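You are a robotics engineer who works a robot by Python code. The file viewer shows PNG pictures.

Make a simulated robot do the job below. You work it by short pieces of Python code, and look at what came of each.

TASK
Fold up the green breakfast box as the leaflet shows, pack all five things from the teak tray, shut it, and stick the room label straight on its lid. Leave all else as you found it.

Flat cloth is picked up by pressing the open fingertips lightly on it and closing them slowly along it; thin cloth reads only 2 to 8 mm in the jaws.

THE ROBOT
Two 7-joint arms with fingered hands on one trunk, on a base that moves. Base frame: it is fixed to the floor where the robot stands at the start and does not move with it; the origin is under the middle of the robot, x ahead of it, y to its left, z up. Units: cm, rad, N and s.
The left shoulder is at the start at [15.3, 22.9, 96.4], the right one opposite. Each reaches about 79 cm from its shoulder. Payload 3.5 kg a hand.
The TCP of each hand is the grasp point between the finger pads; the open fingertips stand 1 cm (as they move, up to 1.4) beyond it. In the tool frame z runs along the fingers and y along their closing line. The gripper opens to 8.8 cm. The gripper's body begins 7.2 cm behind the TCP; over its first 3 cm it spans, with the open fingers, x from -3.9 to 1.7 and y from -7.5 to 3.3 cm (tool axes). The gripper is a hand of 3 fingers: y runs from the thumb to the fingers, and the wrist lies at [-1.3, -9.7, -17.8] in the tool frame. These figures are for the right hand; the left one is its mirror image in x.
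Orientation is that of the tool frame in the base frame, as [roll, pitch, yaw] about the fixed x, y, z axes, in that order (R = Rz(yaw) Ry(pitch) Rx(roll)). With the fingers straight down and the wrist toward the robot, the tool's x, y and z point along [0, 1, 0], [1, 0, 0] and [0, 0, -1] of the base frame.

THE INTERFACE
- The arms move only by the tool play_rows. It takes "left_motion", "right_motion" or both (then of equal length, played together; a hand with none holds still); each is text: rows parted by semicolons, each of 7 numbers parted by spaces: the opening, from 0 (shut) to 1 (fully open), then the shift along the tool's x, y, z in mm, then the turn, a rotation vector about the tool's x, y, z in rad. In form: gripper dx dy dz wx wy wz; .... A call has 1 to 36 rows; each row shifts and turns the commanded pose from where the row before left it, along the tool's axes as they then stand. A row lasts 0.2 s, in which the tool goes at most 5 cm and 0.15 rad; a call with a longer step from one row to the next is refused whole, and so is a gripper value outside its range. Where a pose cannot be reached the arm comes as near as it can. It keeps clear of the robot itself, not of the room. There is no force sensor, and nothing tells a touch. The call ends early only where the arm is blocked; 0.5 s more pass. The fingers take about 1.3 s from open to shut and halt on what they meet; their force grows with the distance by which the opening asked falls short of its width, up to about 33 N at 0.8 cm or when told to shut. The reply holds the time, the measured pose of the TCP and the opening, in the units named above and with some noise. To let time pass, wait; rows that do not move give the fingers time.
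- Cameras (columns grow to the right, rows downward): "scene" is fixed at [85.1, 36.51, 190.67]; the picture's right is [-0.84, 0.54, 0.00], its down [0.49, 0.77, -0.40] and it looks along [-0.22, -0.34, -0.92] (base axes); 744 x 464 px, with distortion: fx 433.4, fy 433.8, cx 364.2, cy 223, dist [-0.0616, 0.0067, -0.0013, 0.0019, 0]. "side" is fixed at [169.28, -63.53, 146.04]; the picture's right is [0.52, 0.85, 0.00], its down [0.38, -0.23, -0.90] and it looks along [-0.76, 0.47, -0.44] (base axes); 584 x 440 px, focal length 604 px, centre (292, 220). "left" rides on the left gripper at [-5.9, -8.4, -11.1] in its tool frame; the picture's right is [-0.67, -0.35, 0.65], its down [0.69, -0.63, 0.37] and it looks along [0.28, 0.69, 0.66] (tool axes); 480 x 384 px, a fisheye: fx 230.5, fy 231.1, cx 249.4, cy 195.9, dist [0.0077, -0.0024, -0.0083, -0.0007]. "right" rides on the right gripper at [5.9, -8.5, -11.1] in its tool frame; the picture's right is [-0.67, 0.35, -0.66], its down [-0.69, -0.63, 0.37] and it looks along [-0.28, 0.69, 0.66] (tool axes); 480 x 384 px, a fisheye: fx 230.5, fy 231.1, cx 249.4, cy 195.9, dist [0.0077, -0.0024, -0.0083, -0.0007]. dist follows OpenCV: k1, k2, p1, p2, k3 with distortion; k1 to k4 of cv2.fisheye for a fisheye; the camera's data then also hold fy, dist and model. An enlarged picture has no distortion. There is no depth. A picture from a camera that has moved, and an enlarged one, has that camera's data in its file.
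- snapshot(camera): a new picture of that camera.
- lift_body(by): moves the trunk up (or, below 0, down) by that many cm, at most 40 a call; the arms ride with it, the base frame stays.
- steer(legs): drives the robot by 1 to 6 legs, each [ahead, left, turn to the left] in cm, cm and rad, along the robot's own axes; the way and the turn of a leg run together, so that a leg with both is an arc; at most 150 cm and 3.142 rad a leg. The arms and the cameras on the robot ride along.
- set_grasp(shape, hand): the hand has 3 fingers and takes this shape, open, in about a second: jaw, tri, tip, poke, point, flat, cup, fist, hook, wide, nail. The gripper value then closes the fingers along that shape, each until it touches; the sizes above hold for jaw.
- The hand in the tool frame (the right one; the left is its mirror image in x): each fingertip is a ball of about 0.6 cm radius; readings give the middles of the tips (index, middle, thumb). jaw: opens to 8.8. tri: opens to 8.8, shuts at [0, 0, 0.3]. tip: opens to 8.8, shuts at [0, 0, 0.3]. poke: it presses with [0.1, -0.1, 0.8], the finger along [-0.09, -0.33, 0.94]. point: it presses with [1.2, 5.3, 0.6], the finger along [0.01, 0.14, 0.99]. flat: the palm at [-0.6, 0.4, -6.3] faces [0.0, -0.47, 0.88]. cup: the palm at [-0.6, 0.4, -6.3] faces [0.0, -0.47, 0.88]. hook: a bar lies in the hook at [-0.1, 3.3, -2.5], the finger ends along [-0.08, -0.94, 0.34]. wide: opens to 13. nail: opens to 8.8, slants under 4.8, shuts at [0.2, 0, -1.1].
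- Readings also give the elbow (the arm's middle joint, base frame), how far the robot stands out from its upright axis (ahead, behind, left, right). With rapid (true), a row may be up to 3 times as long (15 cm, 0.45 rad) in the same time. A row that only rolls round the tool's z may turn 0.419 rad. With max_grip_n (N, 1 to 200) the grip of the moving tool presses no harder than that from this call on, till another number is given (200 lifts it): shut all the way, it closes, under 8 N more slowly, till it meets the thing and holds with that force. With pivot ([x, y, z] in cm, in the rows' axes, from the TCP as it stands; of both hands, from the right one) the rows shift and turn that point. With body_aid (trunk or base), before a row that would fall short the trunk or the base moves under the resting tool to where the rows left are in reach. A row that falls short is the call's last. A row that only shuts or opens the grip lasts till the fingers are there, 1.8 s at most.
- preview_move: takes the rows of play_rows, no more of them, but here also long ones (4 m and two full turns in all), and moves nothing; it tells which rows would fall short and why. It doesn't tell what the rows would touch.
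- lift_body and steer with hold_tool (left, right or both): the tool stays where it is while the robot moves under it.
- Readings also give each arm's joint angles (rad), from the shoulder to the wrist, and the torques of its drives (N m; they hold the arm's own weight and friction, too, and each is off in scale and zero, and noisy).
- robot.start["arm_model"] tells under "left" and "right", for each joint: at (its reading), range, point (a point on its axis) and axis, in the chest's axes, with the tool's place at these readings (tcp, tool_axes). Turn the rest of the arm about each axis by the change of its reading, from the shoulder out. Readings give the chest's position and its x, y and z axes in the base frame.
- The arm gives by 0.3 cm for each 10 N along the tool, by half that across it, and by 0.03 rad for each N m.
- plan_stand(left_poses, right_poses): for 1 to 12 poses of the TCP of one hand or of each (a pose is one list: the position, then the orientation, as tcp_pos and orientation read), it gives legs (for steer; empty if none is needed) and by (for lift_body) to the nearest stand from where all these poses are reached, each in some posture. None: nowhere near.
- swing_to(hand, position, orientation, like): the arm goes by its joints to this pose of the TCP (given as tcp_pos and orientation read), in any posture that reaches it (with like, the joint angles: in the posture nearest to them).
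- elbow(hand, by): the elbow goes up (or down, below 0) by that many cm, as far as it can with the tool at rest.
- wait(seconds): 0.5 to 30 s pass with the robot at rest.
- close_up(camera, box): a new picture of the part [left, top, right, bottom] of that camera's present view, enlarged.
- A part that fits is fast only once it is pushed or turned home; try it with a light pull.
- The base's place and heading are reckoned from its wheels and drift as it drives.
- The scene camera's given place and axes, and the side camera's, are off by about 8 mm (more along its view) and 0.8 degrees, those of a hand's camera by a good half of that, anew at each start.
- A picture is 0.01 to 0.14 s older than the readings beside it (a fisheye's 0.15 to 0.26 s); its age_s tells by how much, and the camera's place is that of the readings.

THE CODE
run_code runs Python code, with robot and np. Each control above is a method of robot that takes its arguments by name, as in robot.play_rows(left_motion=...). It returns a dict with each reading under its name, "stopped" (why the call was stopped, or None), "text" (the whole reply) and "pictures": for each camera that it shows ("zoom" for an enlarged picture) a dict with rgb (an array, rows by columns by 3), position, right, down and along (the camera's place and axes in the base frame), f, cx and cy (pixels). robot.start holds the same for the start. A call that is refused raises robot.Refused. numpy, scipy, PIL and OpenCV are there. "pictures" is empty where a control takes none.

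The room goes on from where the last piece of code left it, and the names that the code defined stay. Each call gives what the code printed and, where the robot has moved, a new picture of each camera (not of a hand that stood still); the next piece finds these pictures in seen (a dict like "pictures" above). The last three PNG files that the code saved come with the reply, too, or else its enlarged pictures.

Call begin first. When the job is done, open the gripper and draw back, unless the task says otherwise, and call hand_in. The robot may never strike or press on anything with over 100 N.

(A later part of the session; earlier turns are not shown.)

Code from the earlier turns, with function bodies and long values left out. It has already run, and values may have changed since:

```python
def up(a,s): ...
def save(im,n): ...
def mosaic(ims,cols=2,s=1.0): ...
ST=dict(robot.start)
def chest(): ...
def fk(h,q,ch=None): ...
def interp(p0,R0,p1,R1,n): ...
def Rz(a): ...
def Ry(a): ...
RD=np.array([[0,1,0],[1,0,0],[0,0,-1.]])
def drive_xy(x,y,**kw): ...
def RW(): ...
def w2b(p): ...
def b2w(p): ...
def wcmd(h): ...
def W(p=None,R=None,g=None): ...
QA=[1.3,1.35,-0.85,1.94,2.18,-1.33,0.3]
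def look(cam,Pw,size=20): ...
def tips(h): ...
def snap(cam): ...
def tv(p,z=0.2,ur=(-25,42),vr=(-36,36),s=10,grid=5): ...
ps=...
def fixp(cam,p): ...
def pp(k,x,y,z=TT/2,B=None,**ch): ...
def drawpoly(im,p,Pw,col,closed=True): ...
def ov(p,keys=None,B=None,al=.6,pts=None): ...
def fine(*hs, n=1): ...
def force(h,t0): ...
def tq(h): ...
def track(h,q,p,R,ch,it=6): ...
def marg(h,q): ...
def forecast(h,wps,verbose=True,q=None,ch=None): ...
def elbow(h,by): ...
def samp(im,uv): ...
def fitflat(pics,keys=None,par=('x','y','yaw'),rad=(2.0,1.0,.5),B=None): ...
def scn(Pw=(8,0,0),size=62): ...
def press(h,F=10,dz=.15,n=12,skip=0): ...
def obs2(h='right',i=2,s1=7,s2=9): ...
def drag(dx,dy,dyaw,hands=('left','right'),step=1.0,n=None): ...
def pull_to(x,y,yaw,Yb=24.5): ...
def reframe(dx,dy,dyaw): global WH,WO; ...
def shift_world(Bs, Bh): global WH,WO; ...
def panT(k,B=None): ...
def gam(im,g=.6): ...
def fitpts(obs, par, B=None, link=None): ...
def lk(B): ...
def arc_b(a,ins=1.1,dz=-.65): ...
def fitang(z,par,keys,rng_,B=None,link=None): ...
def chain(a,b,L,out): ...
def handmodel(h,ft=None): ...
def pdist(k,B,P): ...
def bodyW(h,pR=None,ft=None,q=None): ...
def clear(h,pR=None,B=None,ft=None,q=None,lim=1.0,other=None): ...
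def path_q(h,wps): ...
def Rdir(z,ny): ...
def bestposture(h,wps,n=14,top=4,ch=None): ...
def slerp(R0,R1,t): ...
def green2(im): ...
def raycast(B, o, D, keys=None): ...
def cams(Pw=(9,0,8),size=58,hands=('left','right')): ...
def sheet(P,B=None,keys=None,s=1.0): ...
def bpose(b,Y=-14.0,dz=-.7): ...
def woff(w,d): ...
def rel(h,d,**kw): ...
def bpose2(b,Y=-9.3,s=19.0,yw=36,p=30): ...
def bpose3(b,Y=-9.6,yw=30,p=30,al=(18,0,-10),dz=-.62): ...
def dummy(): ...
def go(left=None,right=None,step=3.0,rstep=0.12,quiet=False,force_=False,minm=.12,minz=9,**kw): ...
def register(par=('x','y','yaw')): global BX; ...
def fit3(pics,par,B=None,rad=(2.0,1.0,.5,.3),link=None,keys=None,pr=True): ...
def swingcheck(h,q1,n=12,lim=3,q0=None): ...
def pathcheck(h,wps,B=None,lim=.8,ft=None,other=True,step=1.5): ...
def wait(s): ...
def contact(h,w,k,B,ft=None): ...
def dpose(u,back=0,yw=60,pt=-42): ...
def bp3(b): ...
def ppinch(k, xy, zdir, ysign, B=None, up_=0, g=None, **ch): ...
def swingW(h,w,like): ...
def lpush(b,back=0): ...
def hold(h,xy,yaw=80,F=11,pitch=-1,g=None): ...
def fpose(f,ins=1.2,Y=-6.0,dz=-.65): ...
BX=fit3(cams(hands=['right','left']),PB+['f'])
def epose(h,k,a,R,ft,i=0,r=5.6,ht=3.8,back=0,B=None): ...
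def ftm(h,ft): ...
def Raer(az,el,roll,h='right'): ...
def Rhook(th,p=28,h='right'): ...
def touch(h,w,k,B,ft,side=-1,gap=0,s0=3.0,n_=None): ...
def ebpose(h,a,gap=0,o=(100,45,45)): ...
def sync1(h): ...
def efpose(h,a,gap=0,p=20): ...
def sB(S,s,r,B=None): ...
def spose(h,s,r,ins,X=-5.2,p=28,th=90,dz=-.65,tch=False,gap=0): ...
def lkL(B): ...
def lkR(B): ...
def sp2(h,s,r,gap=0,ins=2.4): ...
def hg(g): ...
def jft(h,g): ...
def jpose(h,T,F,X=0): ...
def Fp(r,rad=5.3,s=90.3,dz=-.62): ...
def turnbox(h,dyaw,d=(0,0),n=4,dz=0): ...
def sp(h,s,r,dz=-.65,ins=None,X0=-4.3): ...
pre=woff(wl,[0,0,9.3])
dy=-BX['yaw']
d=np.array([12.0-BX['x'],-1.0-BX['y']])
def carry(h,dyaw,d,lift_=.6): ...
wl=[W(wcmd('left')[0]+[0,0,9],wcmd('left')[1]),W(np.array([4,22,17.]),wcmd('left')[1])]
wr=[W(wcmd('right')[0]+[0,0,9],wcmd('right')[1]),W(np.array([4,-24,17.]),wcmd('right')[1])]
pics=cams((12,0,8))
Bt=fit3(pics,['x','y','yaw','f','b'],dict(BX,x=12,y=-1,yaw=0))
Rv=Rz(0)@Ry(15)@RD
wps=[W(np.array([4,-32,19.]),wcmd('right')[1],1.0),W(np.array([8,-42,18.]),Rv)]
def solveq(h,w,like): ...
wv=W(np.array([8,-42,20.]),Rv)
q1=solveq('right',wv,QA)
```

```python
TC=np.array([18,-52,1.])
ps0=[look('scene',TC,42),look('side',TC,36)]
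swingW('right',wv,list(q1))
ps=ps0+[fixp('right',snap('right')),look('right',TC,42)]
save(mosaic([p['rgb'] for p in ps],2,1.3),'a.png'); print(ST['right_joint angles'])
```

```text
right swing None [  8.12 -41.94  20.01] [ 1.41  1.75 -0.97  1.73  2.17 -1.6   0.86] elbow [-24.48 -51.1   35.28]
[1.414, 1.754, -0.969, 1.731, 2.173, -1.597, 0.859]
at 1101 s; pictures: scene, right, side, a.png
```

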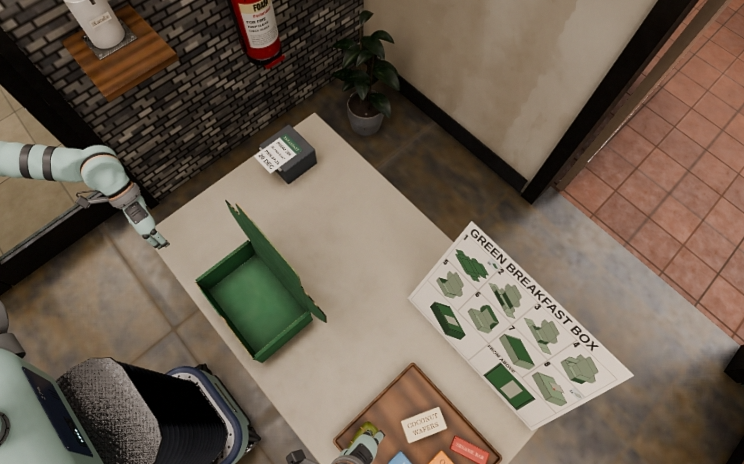

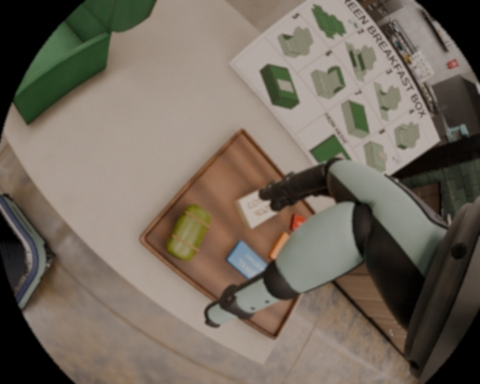

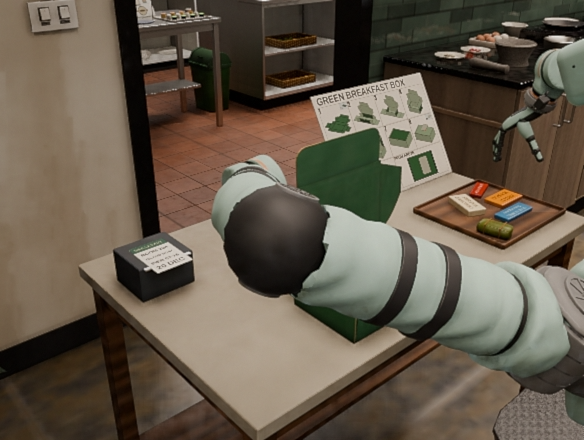

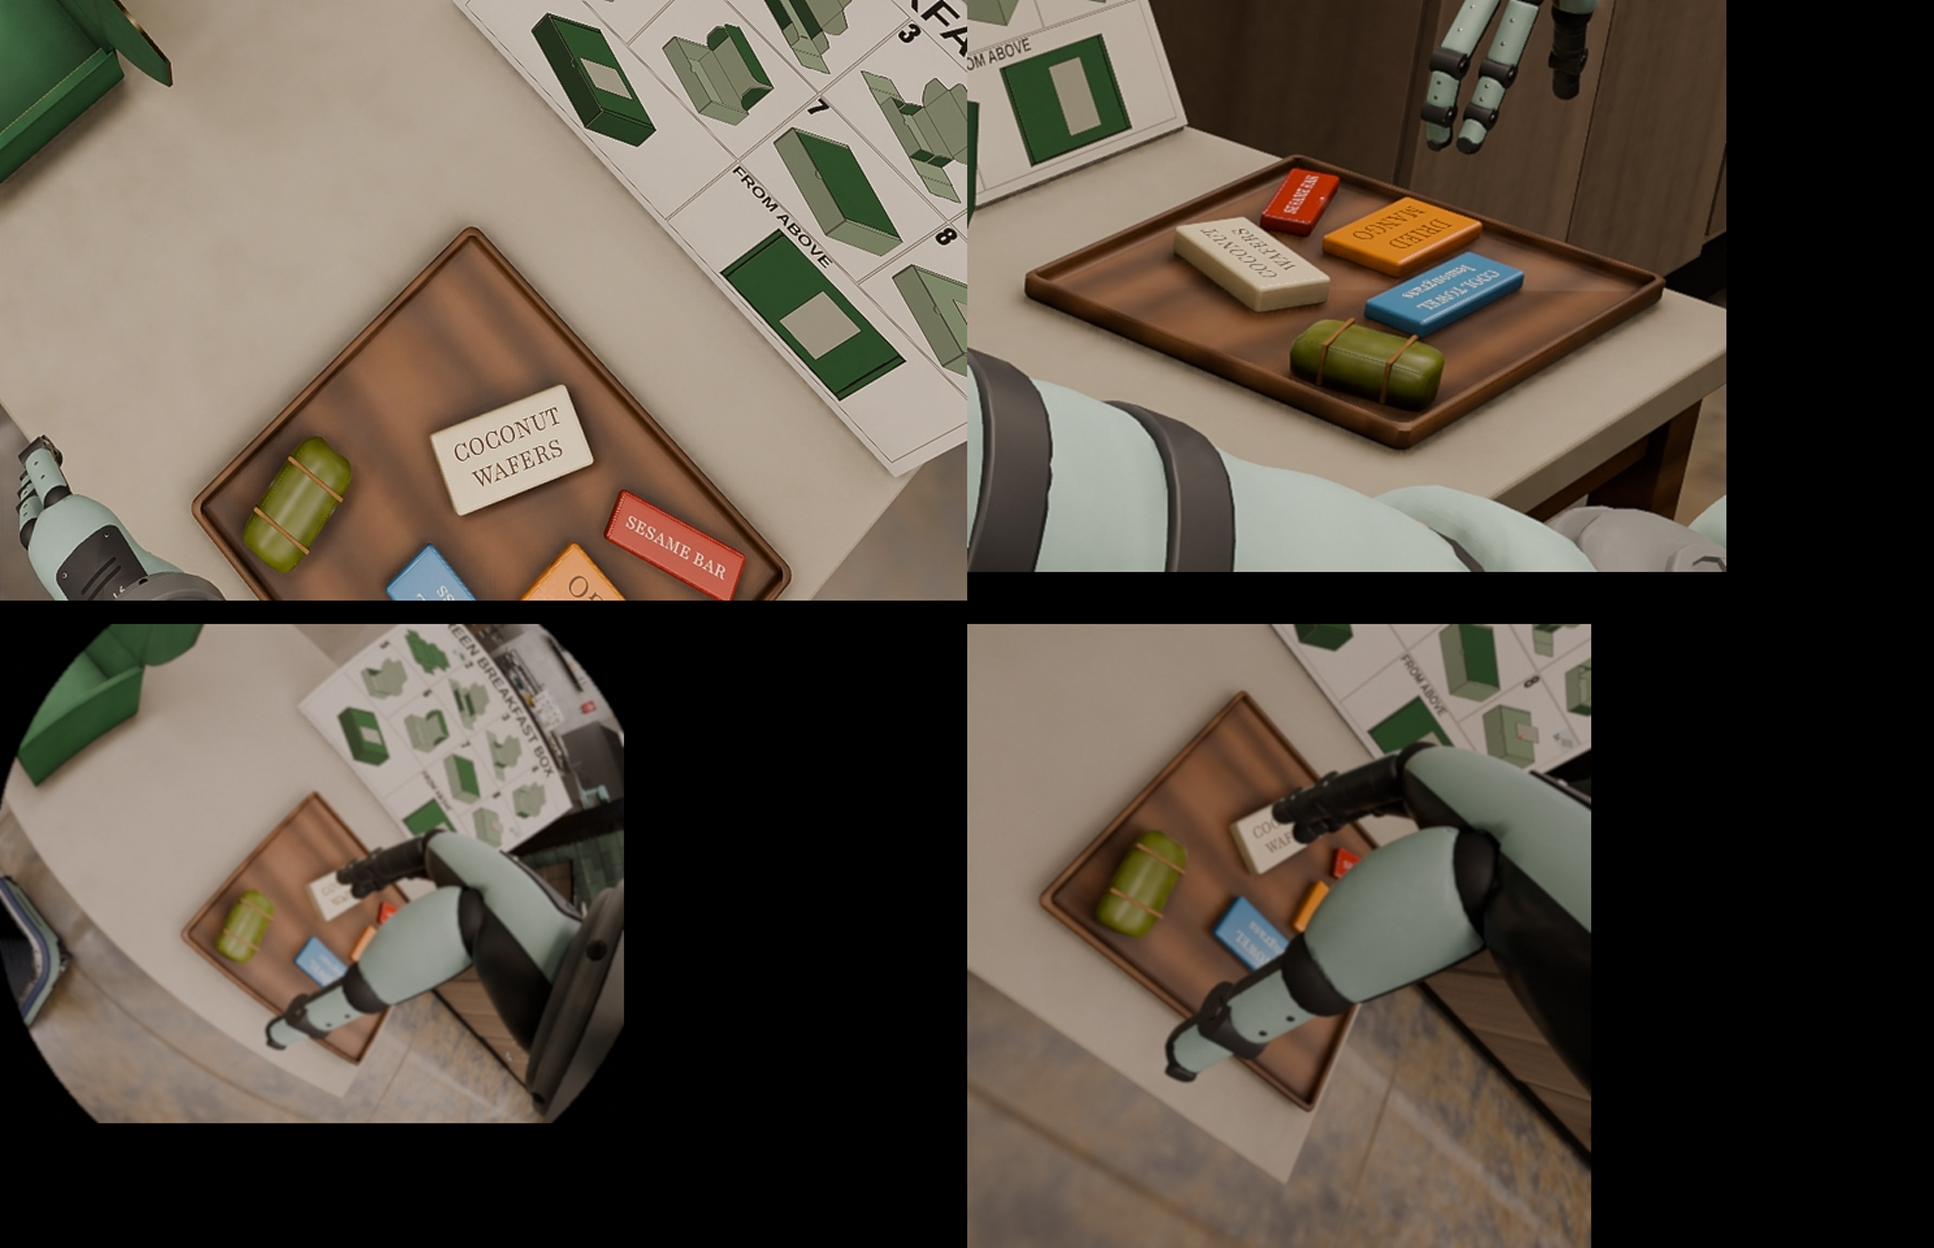

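```python
go(right=[W(np.array([10,-62,15.]),Rz(-10)@Ry(5)@RD)],quiet=True)
pr=look('right',TC,44); pr0=fixp('right',snap('right'))
ims=[tv(p,z,(0,36),(-70,-34),20,2) for p,z in ((ps0[0],2.0),(ps0[1],2.0),(pr,2.0))]
save(mosaic(ims+[pr['rgb']],2,1),'a.png')
```

```text
at 1103 s; pictures: scene, right, side, a.png
```

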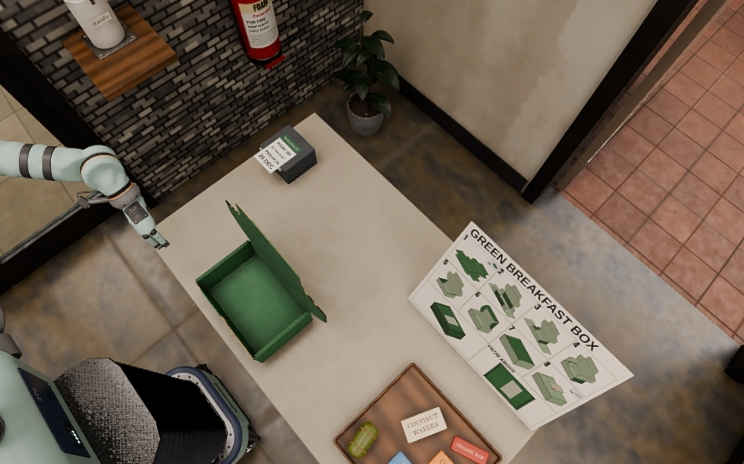

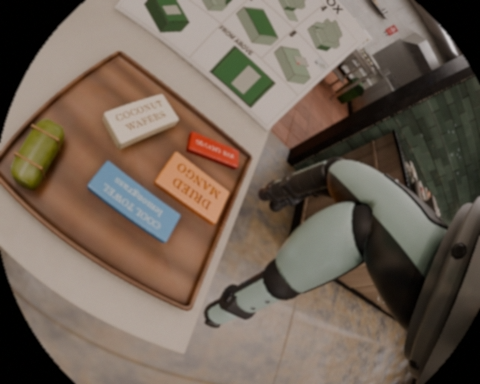

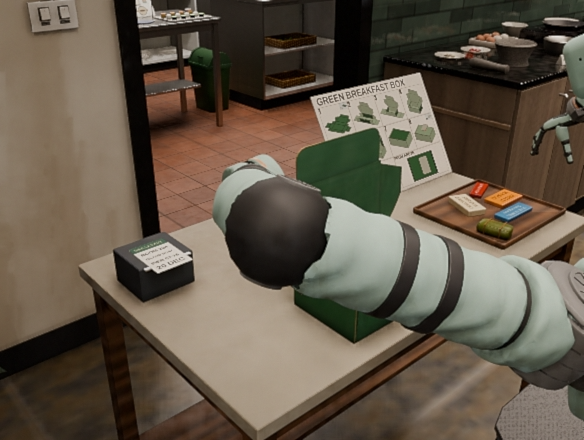

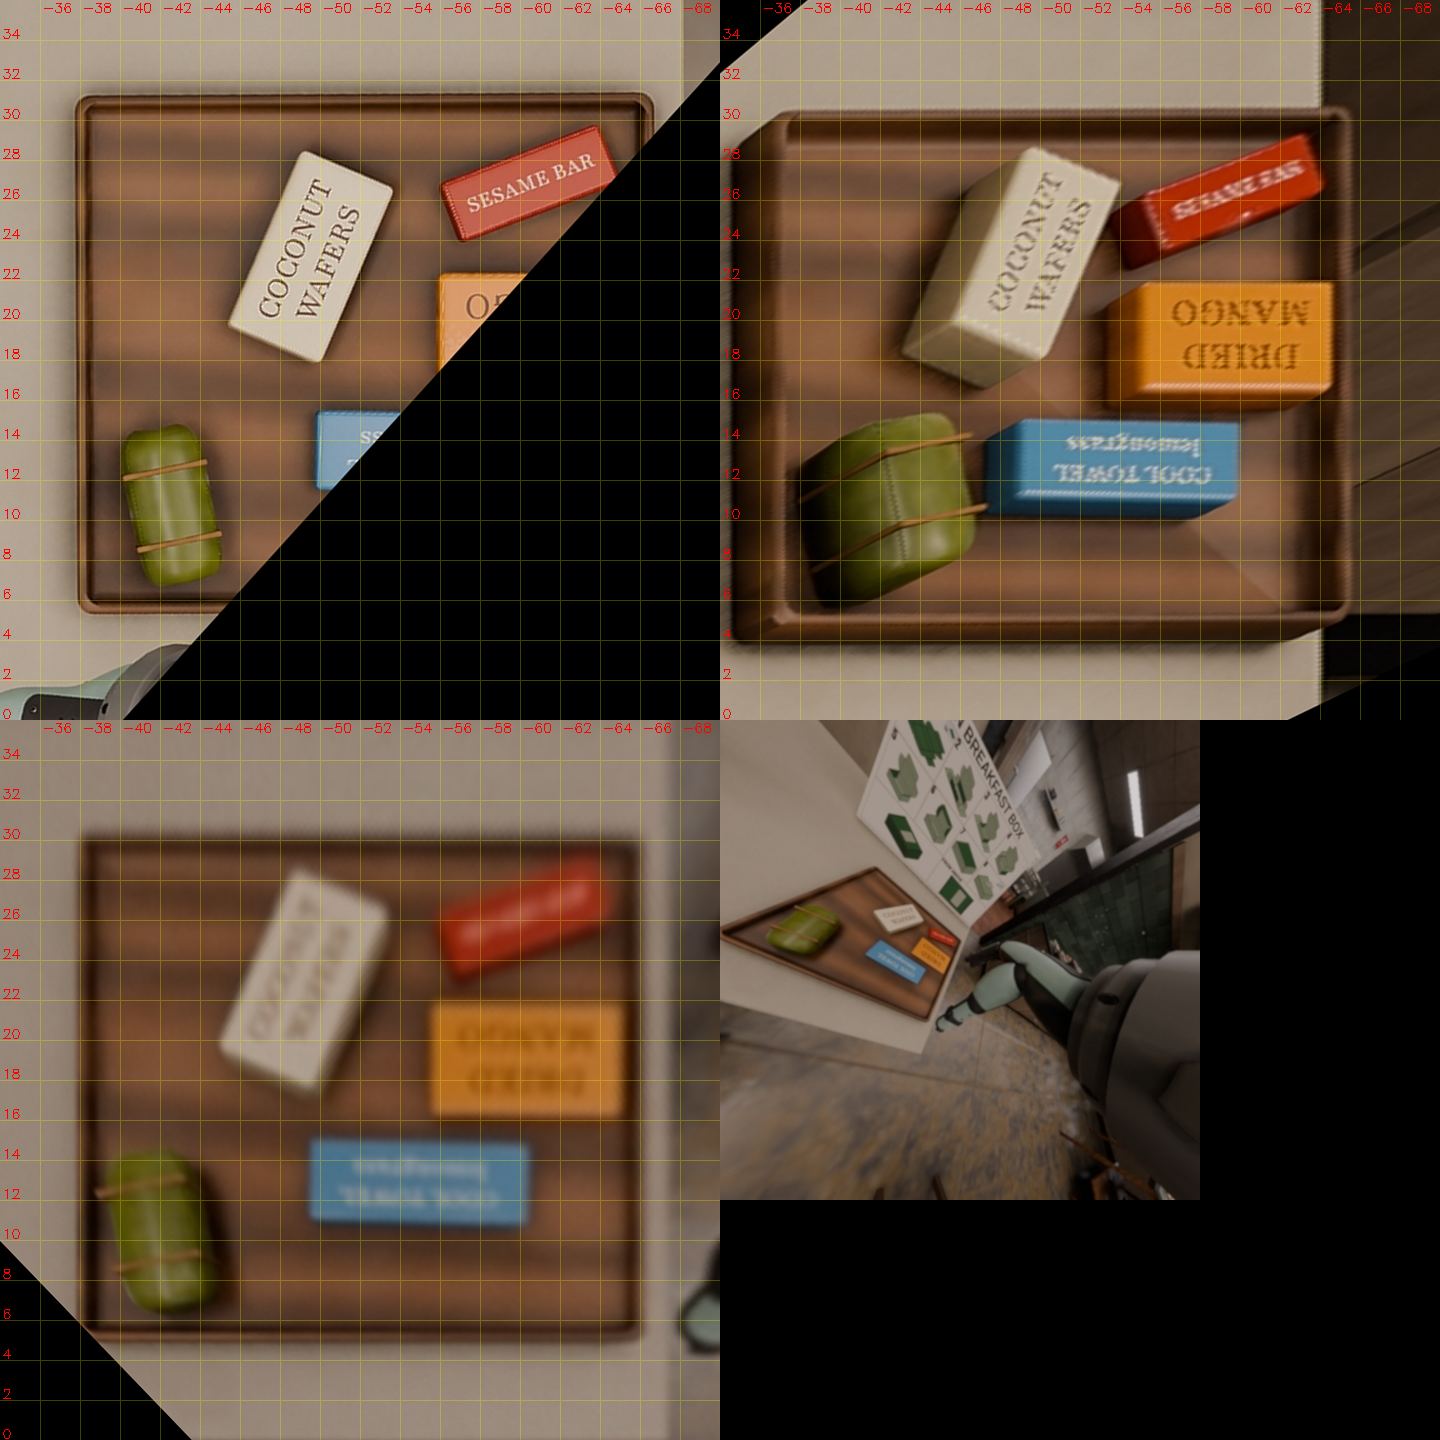

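```python
print({k:v for k,v in ST.items() if 'joint' not in k and 'torq' not in k and k not in('text','pictures')})
dummy()
```

```text
{'stopped': None, 'clock': 1103.2, 'left_tcp_pos': [103.6, -24.64, 97.04], 'left_orientation': [-3.14, -0.004, -2.956], 'left_gripper_width': 3.08, 'left_shape': 'jaw', 'left_fingertips': [[-0.49, 2.14, 0.31], [0.8, 2.2, 0.45], [-0.02, -2.19, 0.17]], 'left_elbow': [130.05, -45.03, 123.02], 'right_tcp_pos': [82.27, 56.97, 95.11], 'right_orientation': [-3.05, -0.003, -1.56], 'right_gripper_width': 8.54, 'right_shape': 'jaw', 'right_fingertips': [[0.44, 4.76, 0.38], [-0.85, 5.04, 0.42], [-0.07, -4.98, 0.07]], 'right_elbow': [118.56, 53.28, 114.57], 'trunk travel left (down, up)': [-16.4, 29.0], 'robot x, y, heading': [145.24, 5.56, -2.961], 'stands out': [59.0, 25.6, 54.2, 67.4], 'chest position': [141.37, 4.52, 108.28], 'chest axes': [[-0.9584, -0.1775, -0.2237], [0.1819, -0.9833, 0.0008], [-0.2201, -0.0399, 0.9747]], 'arm_model': {'left': {'at': [2.83389, 1.09327, -1.3912, 1.86436, 2.55097, -2.09143, 2.09719], 'range': [[-1.15192, 2.96706], [-0.40143, 2.56563], [-2.56563, 2.56563], [0.03491, 2.51327], [-2.86234, 2.86234], [-2.86234, 2.86234], [-3.00197, 3.00197]], 'point': [[3.6, 17.38, -0.01], [4.19, 22.98, 3.7], [6.08, 27.35, 11.38], [10.6, 35.03, 30.7], [11.01, 26.71, 35.47], [10.57, 7.76, 39.75], [15.42, 7.75, 37.16]], 'axis': [[0.0008, -0.9556, -0.2947], [-0.9542, -0.0889, 0.2856], [-0.2092, -0.4839, -0.8498], [0.9771, -0.068, -0.2018], [0.0224, 0.9752, -0.2203], [-0.7937, 0.4351, -0.4252], [-0.8822, 0.0007, 0.471]], 'slides': [False, False, False, False, False, False, False], 'tcp': [26.85, 6.47, 27.7], 'tool_axes': [[0.0004, 1.0, -0.0008], [0.907, 0.0, 0.4211], [0.4211, -0.0009, -0.907]]}, 'right': {'at': [1.2055, 2.50594, -0.26948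, 1.81479, 2.77926, -1.57202, 0.73793], 'range': [[-1.15192, 2.96706], [-0.40143, 2.56563], [-2.56563, 2.56563], [0.03491, 2.51327], [-2.86234, 2.86234], [-2.86234, 2.86234], [-3.00197, 3.00197]], 'point': [[3.58, -17.22, 0.01], [5.44, -23.58, 1.25], [0.41, -29.96, 5.21], [-9.75, -44.57, 16.87], [-4.9, -44.09, 25.14], [7.93, -39.03, 38.84], [12.78, -39.03, 36.25]], 'axis': [[-0.0015, -0.9551, 0.2963], [-0.3538, -0.2766, -0.8935], [-0.5561, -0.7059, 0.4387], [-0.6307, 0.7022, 0.3304], [0.6595, 0.2607, 0.705], [0.7151, -0.6415, 0.2777], [0.882, -0.0006, -0.4713]], 'slides': [False, False, False, False, False, False, False], 'tcp': [24.2, -37.77, 26.78], 'tool_axes': [[0.001, 1.0, 0.0005], [0.9072, -0.0011, 0.4207], [0.4207, 0.0, -0.9072]]}}, 'left hand out of reach, approached as far as the arm can': 'row 11 (row 11: joint 1, 5 at its end (1 is at the shoulder); short by 0.4 cm and 0.017 rad)', 'stopped in row 1 (right hand)': 'the arm was blocked; the commanded pose is now the measured one'}
at 1103 s; pictures: a.png
```

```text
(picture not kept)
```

```python
go(left=[W(np.array([0,33,17.]),wcmd('left')[1])],right=[W(np.array([6,-42,18.]),Rz(45)@RD)],quiet=True)
tgt=w2b([-32.5,-6,0]); t0=ST['clock']
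drive_xy(tgt[0],tgt[1]); print(ST['clock']-t0,b2w(np.r_[ST['robot x, y, heading'][:2],0]))
def cams(Pw=None,size=58,hands=('left','right')):
    Pw=(BX['x']+4,BX['y'],8) if Pw is None else Pw
    return [look('scene',Pw,size),look('side',Pw,size*.85)]+[fixp(h,snap(h)) for h in hands]
pics=cams(); Bs=fit3(pics[:2],['x','y','yaw']); Bh=fit3(pics[2:],['x','y','yaw']); fit3(pics[2:3],['x','y','yaw']); fit3(pics[3:],['x','y','yaw'])
save(sheet(pics,Bs),'a.png')
```

```text
stop None at [134.37, 8.93, -2.957] [134.09 -12.43] -178.5236200201844
1.7999999999999545 [-32.5   -5.27 -80.15]
x=11.96 y=-1.15 yaw=-0.4(0.1) | n [111, 89] med 0.059
x=11.73 y=-0.43 yaw=-0.9(0.1) | n [77, 78] med 0.092
x=11.90 y=-1.24 yaw=-0.3(0.1) | n [77] med 0.060
x=11.62 y=-0.40 yaw=-0.4(0.4) | n [79] med 0.031
at 1108 s; pictures: scene, right, left, side, a.png
```

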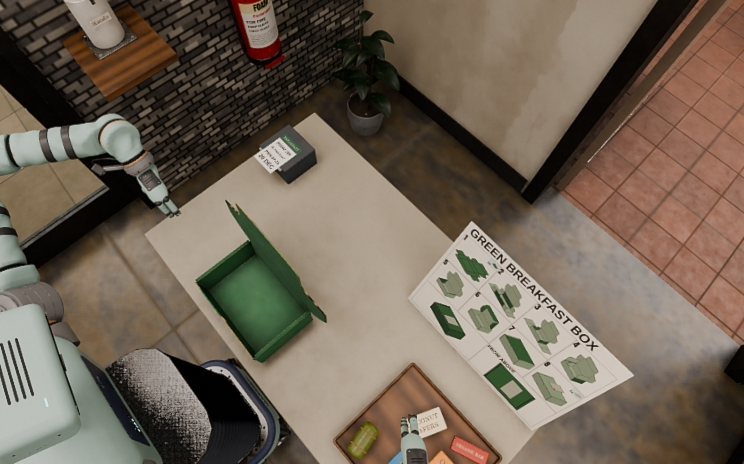

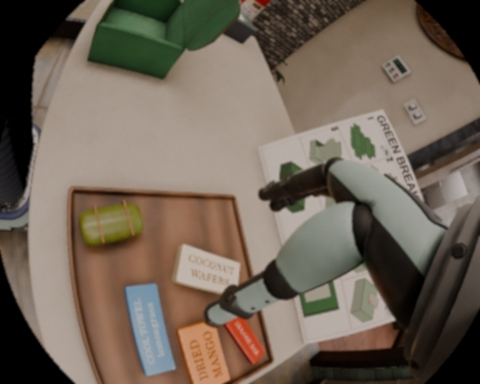

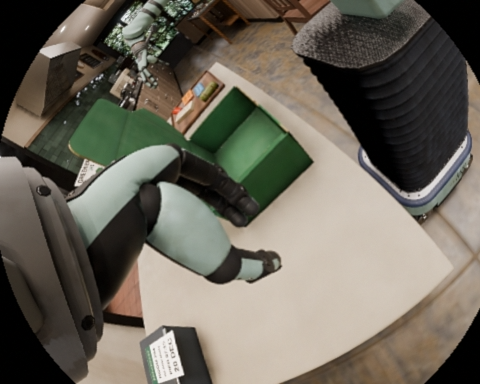

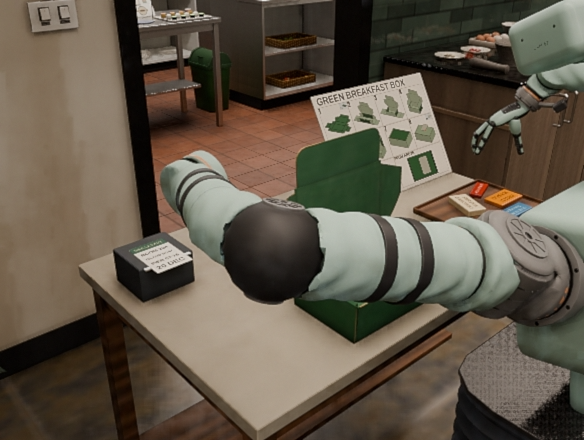

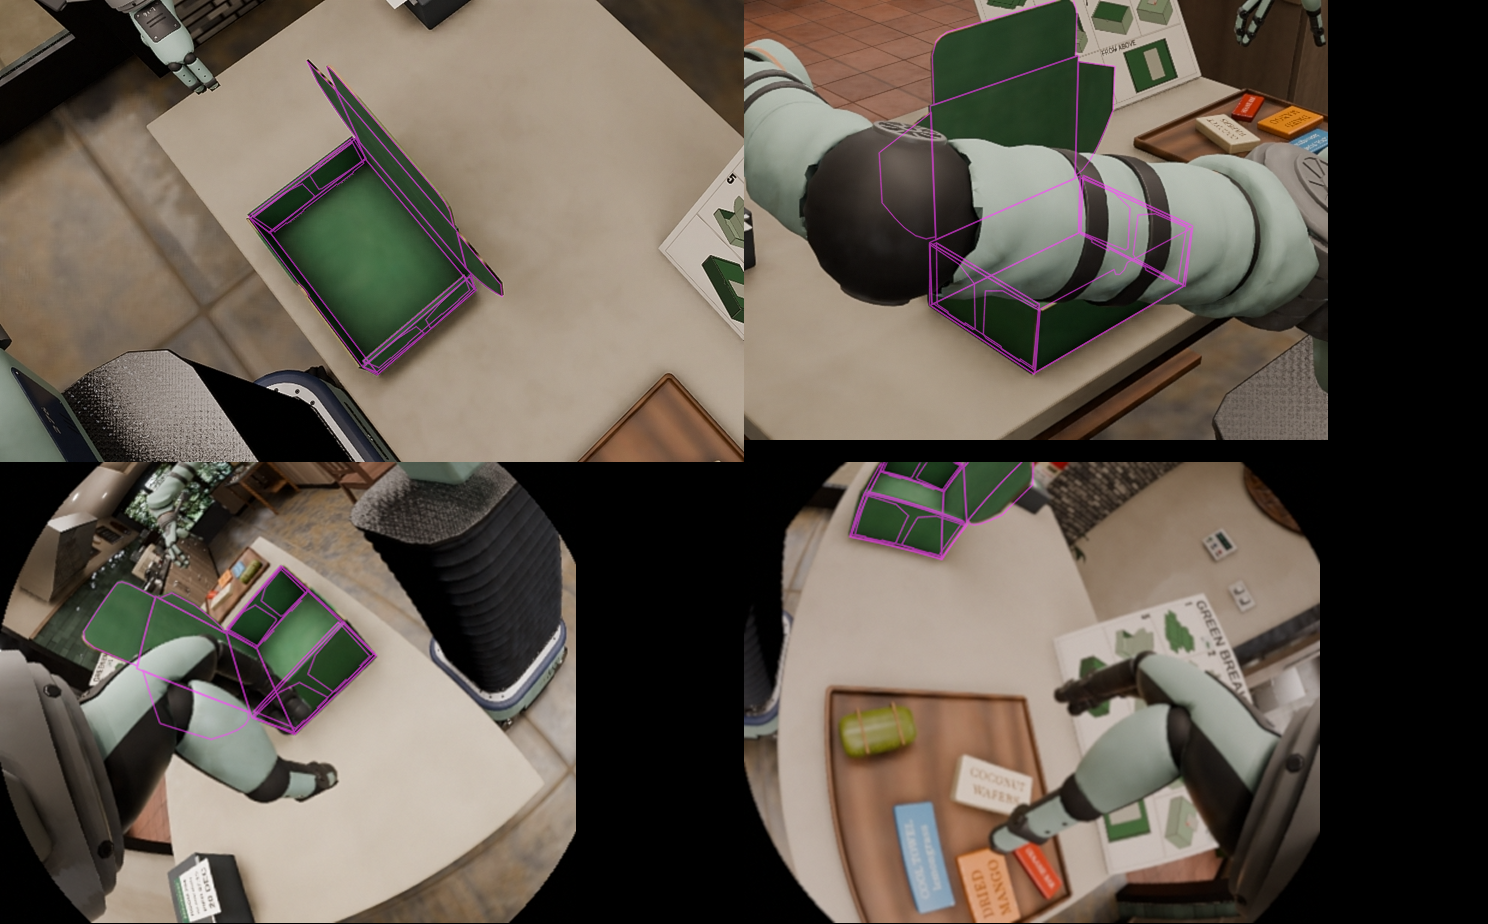

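```python
BX.update({k:Bs[k] for k in ('x','y','yaw')})
IT={'towel':dict(c=(13.0,-55.1),yaw=-91,L=10.9,Wd=4.1,H=1.2),'mango':dict(c=(19.1,-60.3),yaw=-90,L=9.3,Wd=5.6,H=1.4),'sesame':dict(c=(26.5,-60.2),yaw=-70,L=8.4,Wd=3.0,H=1.1),
    'wafers':dict(c=(23.15,-49.4),yaw=-23.5,L=9.4,Wd=4.85,H=1.7),'leaf':dict(c=(10.65,-42.3),yaw=10,L=8,Wd=4.3,H=3.4)}
Rp=Rz(80)@RD
wps=[W(np.array([22,-42.3,10.]),Rp,.2),W(np.array([22,-42.3,2.4]),Rp)]
forecast('right',wps); go(right=wps,quiet=True); fine('right')
t0=tq('right')
for i in range(14):
    rel('right',[0,0,-.1]); f=force('right',t0); print(round(wcmd('right')[0][2],2),tips('right')[:,2],f)
    if f[2]>3: break
rel('right',[0,0,2])
dummy()
```

```text
right {'margin': 0.21, 'joint': 5.0, 'row': 5.0, 'n': 9.0, 'elbowZ': 24.3, 'err': 0.0, 'sv': 8.6} end q [ 1.05  1.3  -0.89  1.27  2.56 -1.48 -0.93] elbow [ -6.79 -54.37  24.26]
2.3 [1.98 1.85 2.  ] [-0.09  0.31 -0.08]
2.2 [2.15 2.02 2.17] [ 0.06  0.36 -0.2 ]
2.1 [1.8  1.67 1.82] [-0.53 -0.43  0.8 ]
2.0 [1.77 1.64 1.79] [ 0.03  0.26 -0.12]
1.9 [1.75 1.62 1.77] [-0.23  0.24  0.21]
1.8 [1.69 1.56 1.71] [-0.23 -0.07  0.64]
1.7 [1.57 1.44 1.59] [-0.07 -0.15  0.47]
1.6 [1.37 1.24 1.39] [-0.75  0.11  0.59]
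1.5 [1.45 1.32 1.47] [-0.02  0.07  0.36]
1.4 [1.34 1.21 1.36] [-0.5   0.29  0.27]
1.3 [1.18 1.06 1.2 ] [-1.06 -0.18  3.18]
at 1116 s; pictures: scene, right, side, a.png
```

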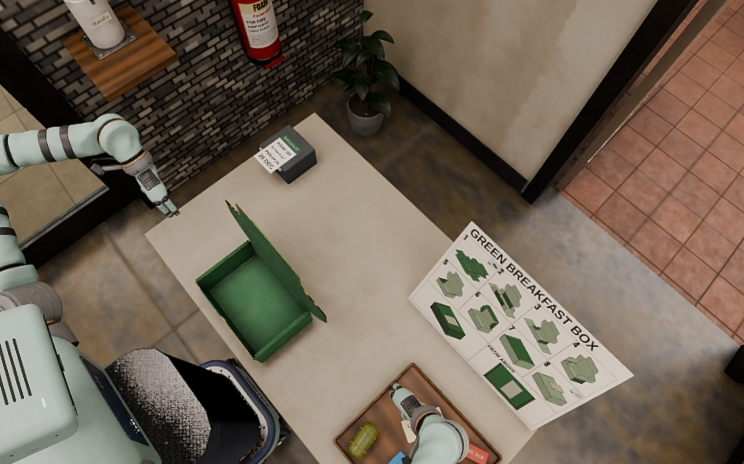

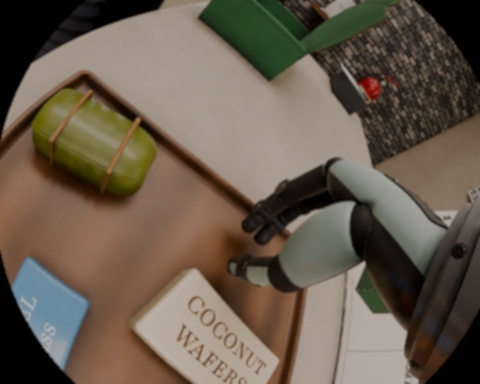

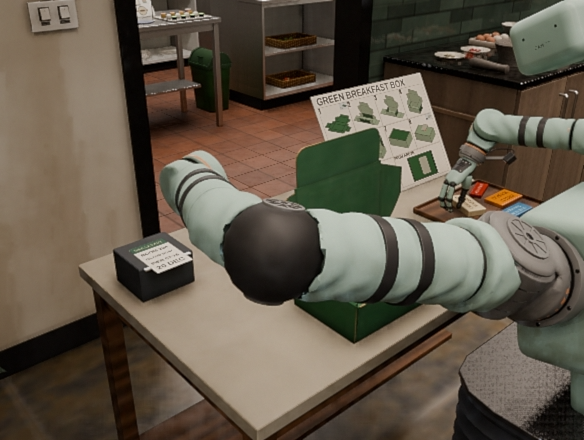

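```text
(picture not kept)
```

```python
FL=.55
def icorn(it,z): 
    R_=Rz(it['yaw']); return np.array([np.r_[it['c'],z]+R_@[a*it['L']/2,b*it['Wd']/2,0] for a,b in((1,1),(1,-1),(-1,-1),(-1,1))])
def ovi(p,names=None):
    im=p['rgb'].copy()
    for n in names or IT:
        it=IT[n]; drawpoly(im,p,icorn(it,it.get('z0',FL)+it['H']*(.6 if n=='leaf' else 1)),(255,60,255))
    return im
def gw(w): return float(np.clip(w/8.6,0,1))
def ipose(n,off=0,z=None,flip=False):
    it=IT[n]; yaw=it['yaw']+90; R_=Rz(yaw)@RD
    return W(np.r_[it['c'],FL+1.03 if z is None else z]+R_[:,0]*off,R_)
w=ipose('towel',1.6)
wps=[W(np.array([20,-44,8.]),wcmd('right')[1],gw(5.6)),woff(w,[0,0,4.0])]
forecast('right',wps); go(right=wps,quiet=True); fine('right')
p=fixp('right',snap('right')); z=look('right',np.r_[IT['towel']['c'],1.7],16)
save(mosaic([up(ovi(p),1.5),up(ovi(z),1.2)],2,1),'a.png'); print(tips('right'))
```

```text
right {'margin': 0.2, 'joint': 5.0, 'row': 1.0, 'n': 14.0, 'elbowZ': 26.1, 'err': 0.0, 'sv': 4.1} end q [ 0.67  2.   -0.94  1.97  1.53 -0.45  0.68] elbow [-20.98 -57.34  38.46]
[[ 16.39 -53.17   5.13]
 [ 16.46 -54.58   5.17]
 [  9.45 -53.55   5.3 ]]
at 1120 s; pictures: scene, right, side, a.png
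```

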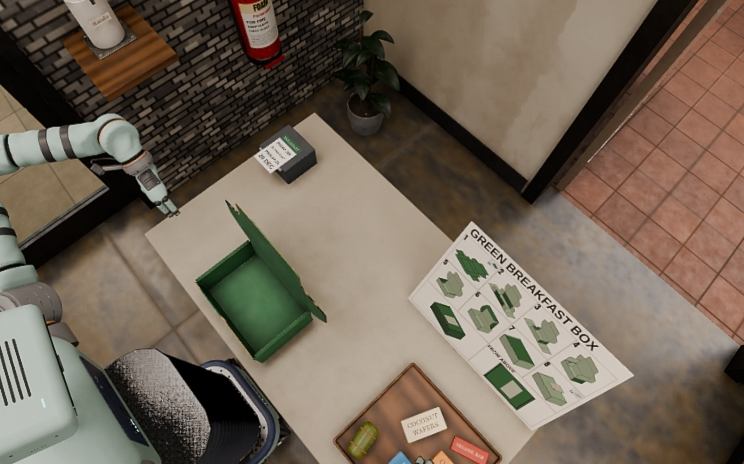

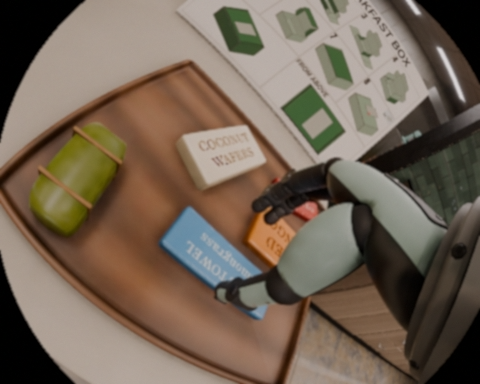

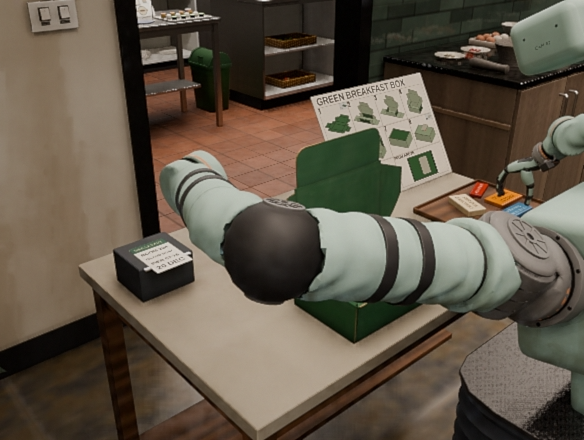

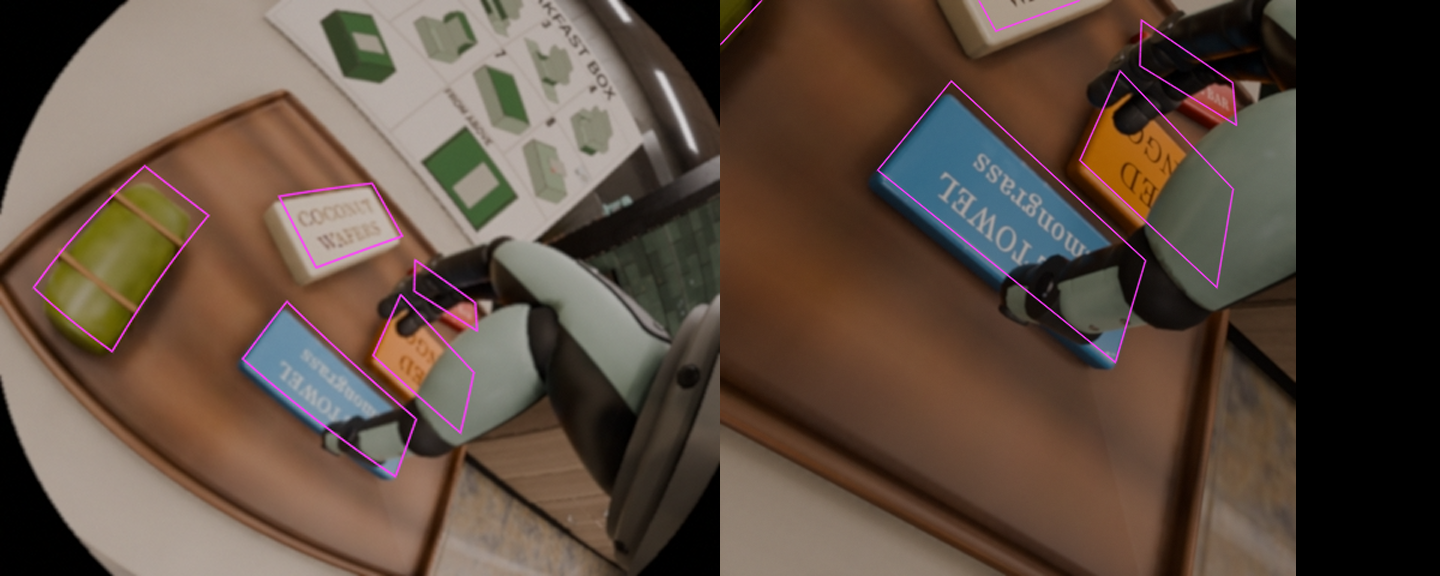

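```python
for it in IT.values(): it['c']=(it['c'][0]-.28,it['c'][1]-.03)
def pick(n,off=0,z=None,F=7,op=1.4):
    w=ipose(n,off,z); g=gw(IT[n]['Wd']+op)
    go(right=[(*woff(w,[0,0,4])[:2],g)],quiet=True); fine('right'); t0=tq('right')
    go(right=[w],quiet=True,step=1.5); print('down',force('right',t0),tips('right')[:,2])
    go(right=[(None,None,0.)],quiet=True,max_grip_n=F); print('grip',ST['right_gripper_width'],ST['right_fingertips'])
    go(right=[woff(w,[0,0,1.5]),woff(w,[0,0,5])],quiet=True,step=1.5); print('lifted',ST['right_gripper_width'])
def ppose(xy,z,off=0):
    R_=Rz(BX['yaw']+90)@RD; return W(pp('base',*xy)*[1,1,0]+[0,0,z]+R_[:,0]*off,R_)
pick('towel',1.6)
wp=ppose((1.0,6.45),.2+1.03+.08,1.6)
path=[W(wcmd('right')[0]+[-1,2,7],wcmd('right')[1]),W(np.array([9,-30,14.]),Rz(60)@RD),W(np.array([9,-10,14.]),RW().T@wp[1]),woff(wp,[-1,0,12.5]),woff(wp,[0,0,8]),wp]
forecast('right',path); pathcheck('right',path,lim=1.0)
p=fixp('right',snap('right')); save(up(p['rgb'],1.5),'a.png')
```

```text
down [ 2.76 -0.99 -1.07] [1.18 1.31 1.29]
grip 3.48 [[0.5, 2.09, 0.31], [-0.88, 2.21, 0.3], [-0.01, -2.5, 0.2]]
lifted 3.36
right {'margin': 0.25, 'joint': 4.0, 'row': 12.0, 'n': 30.0, 'elbowZ': 17.9, 'err': 0.0, 'sv': 4.3} end q [ 1.37  0.45 -1.14  1.65  1.64 -1.19  0.15] elbow [  5.43 -32.19  17.91]
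right rows 55 {'idx-pL': (0.5, 51), 'mid-pL': (0.6, 51), 'idx-iL': (0.5, 51), 'mid-iL': (0.6, 51), 'idxtip-base': (0.2, 54), 'midtip-base': (0.2, 54), 'thbtip-base': (0.2, 54), 'idxtip-table': (0.4, 54), 'midtip-table': (0.4, 54), 'thbtip-table': (0.4, 54)}
at 1125 s; pictures: scene, right, side, a.png
```

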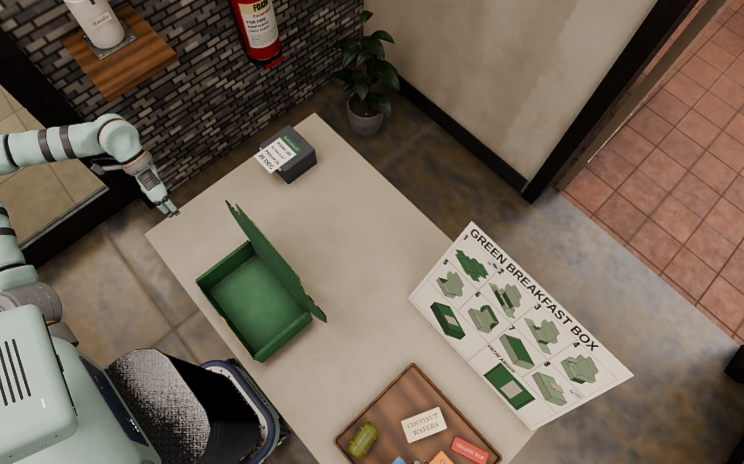

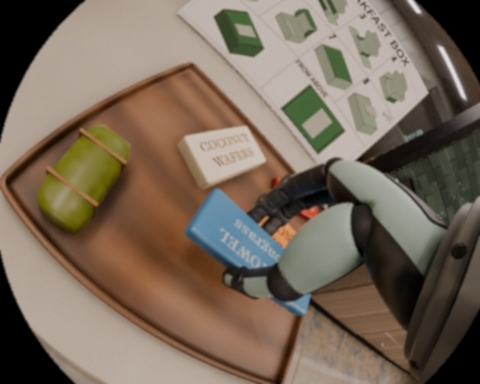

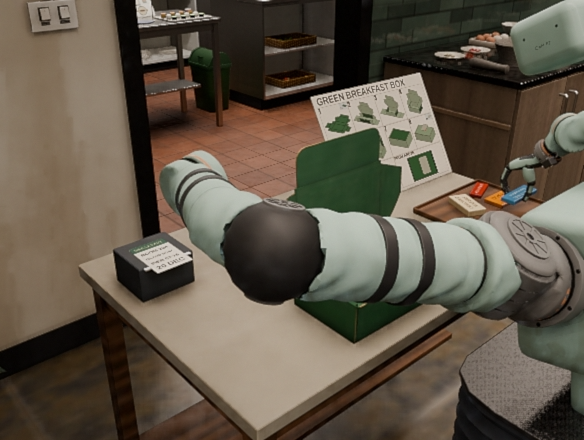

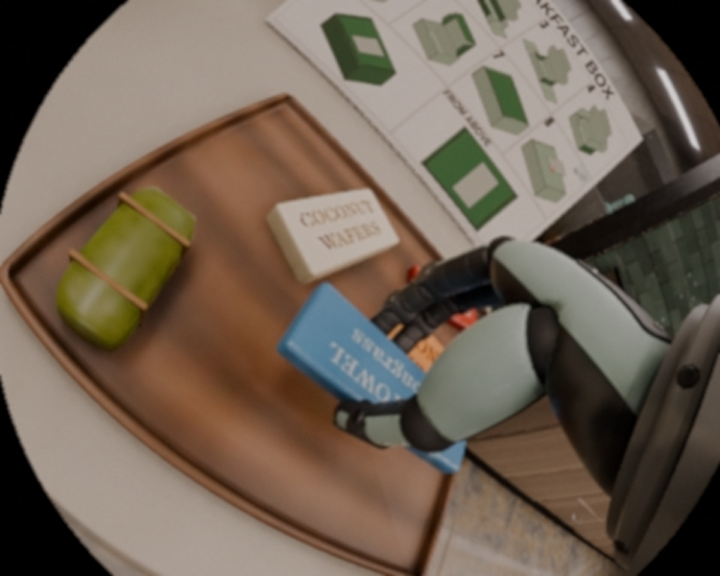

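```python
go(right=path[:3],quiet=True); print(ST['right_joint angles'],b2w(ST['right_elbow']))
if b2w(ST['right_elbow'])[2]<30: elbow('right',6)
forecast('right',path[3:])
go(right=path[3:5],quiet=True); fine('right')
pics=cams(); save(sheet(pics),'a.png'); print(ST['right_gripper_width'])
```

```text
[1.445, 1.028, -0.956, 2.115, 2.087, -1.292, 0.159] [  1.79 -47.11  27.53]
right elbow [  1.22 -47.36  33.64] [ 1.71  1.13 -1.29  2.12  2.14 -1.02  0.01] []
right {'margin': 0.44, 'joint': 4.0, 'row': 0.0, 'n': 11.0, 'elbowZ': 25.4, 'err': 0.0, 'sv': 7.5} end q [ 1.63  0.53 -1.47  1.67  1.74 -0.83  0.1 ] elbow [  7.43 -31.93  25.44]
3.31
at 1134 s; pictures: scene, right, side, a.png
```

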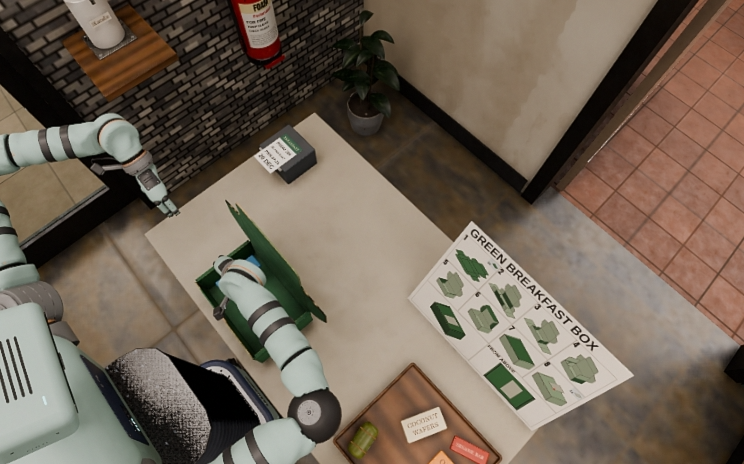

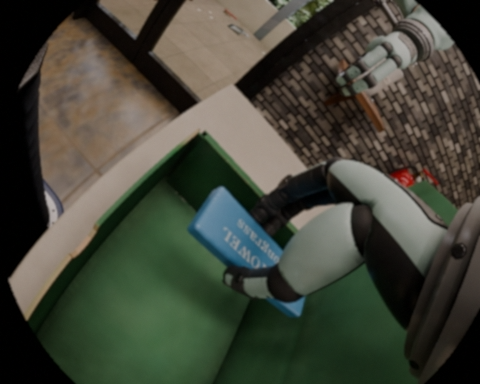

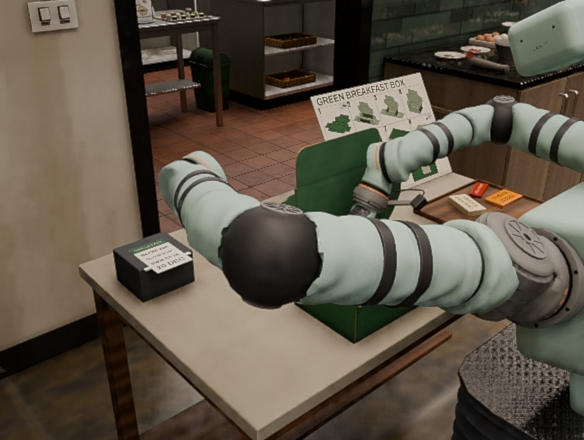

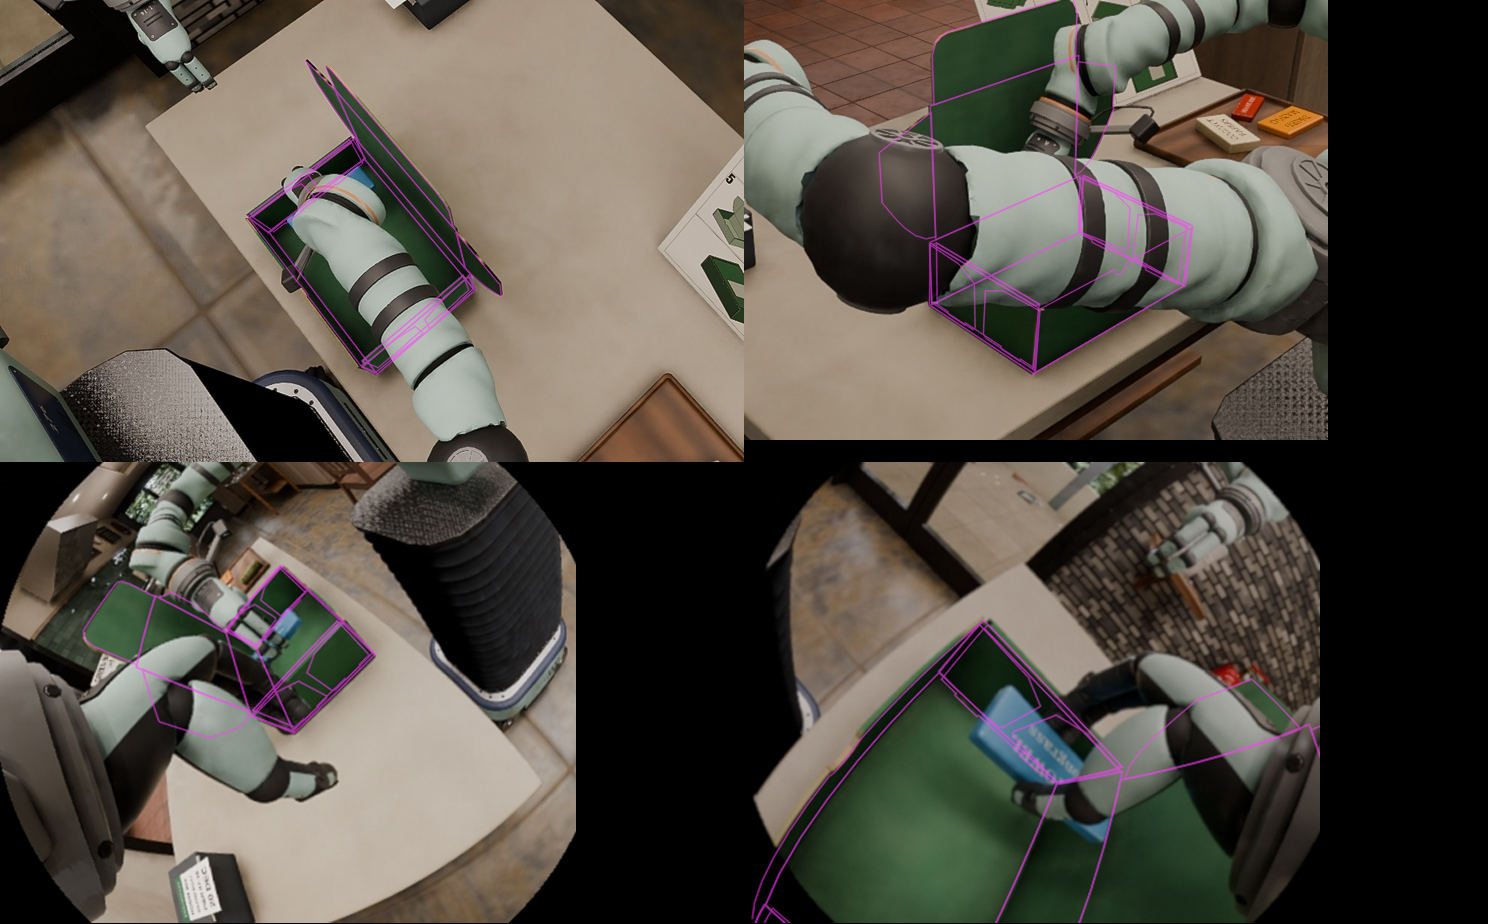

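```python
def release(wp,wd,up_=12.5):
    t0=tq('right'); go(right=[woff(wp,[0,0,1]),wp],quiet=True,step=1.5); print('set',force('right',t0),tips('right')[:,2])
    go(right=[(None,None,gw(wd+.75))],quiet=True); print(ST['right_gripper_width'])
    go(right=[woff(wp,[0,0,3]),woff(wp,[-1,0,up_])],quiet=True,step=2)
wp=woff(wp,[-.25,0,0])
release(wp,3.6)
p1=fixp('right',snap('right'))
w=ipose('mango',0)
path=[W(np.array([9,-12,14.]),wcmd('right')[1]),W(np.array([10,-32,14.]),Rz(60)@RD,gw(7)),woff(w,[-1,2,10]),woff(w,[0,0,4])]
forecast('right',path); go(right=path,quiet=True); fine('right')
p=fixp('right',snap('right')); z=look('right',np.r_[IT['mango']['c'],1.7],16)
save(mosaic([up(ov(p1),1.4),up(ovi(p),1.4),up(ovi(z),1.1)],3,1),'a.png'); print(tips('right'))
```

```text
set [1.05 0.22 0.13] [0.91 0.92 0.95]
4.26
right {'margin': 0.28, 'joint': 4.0, 'row': 10.0, 'n': 26.0, 'elbowZ': 33.3, 'err': 0.0, 'sv': 5.2} end q [ 1.22  1.82 -1.44  1.55  2.07 -0.56  0.06] elbow [-16.96 -57.7   34.77]
[[ 23.1  -59.83   5.28]
 [ 23.13 -61.19   5.3 ]
 [ 14.58 -60.34   5.36]]
at 1145 s; pictures: scene, right, side
```

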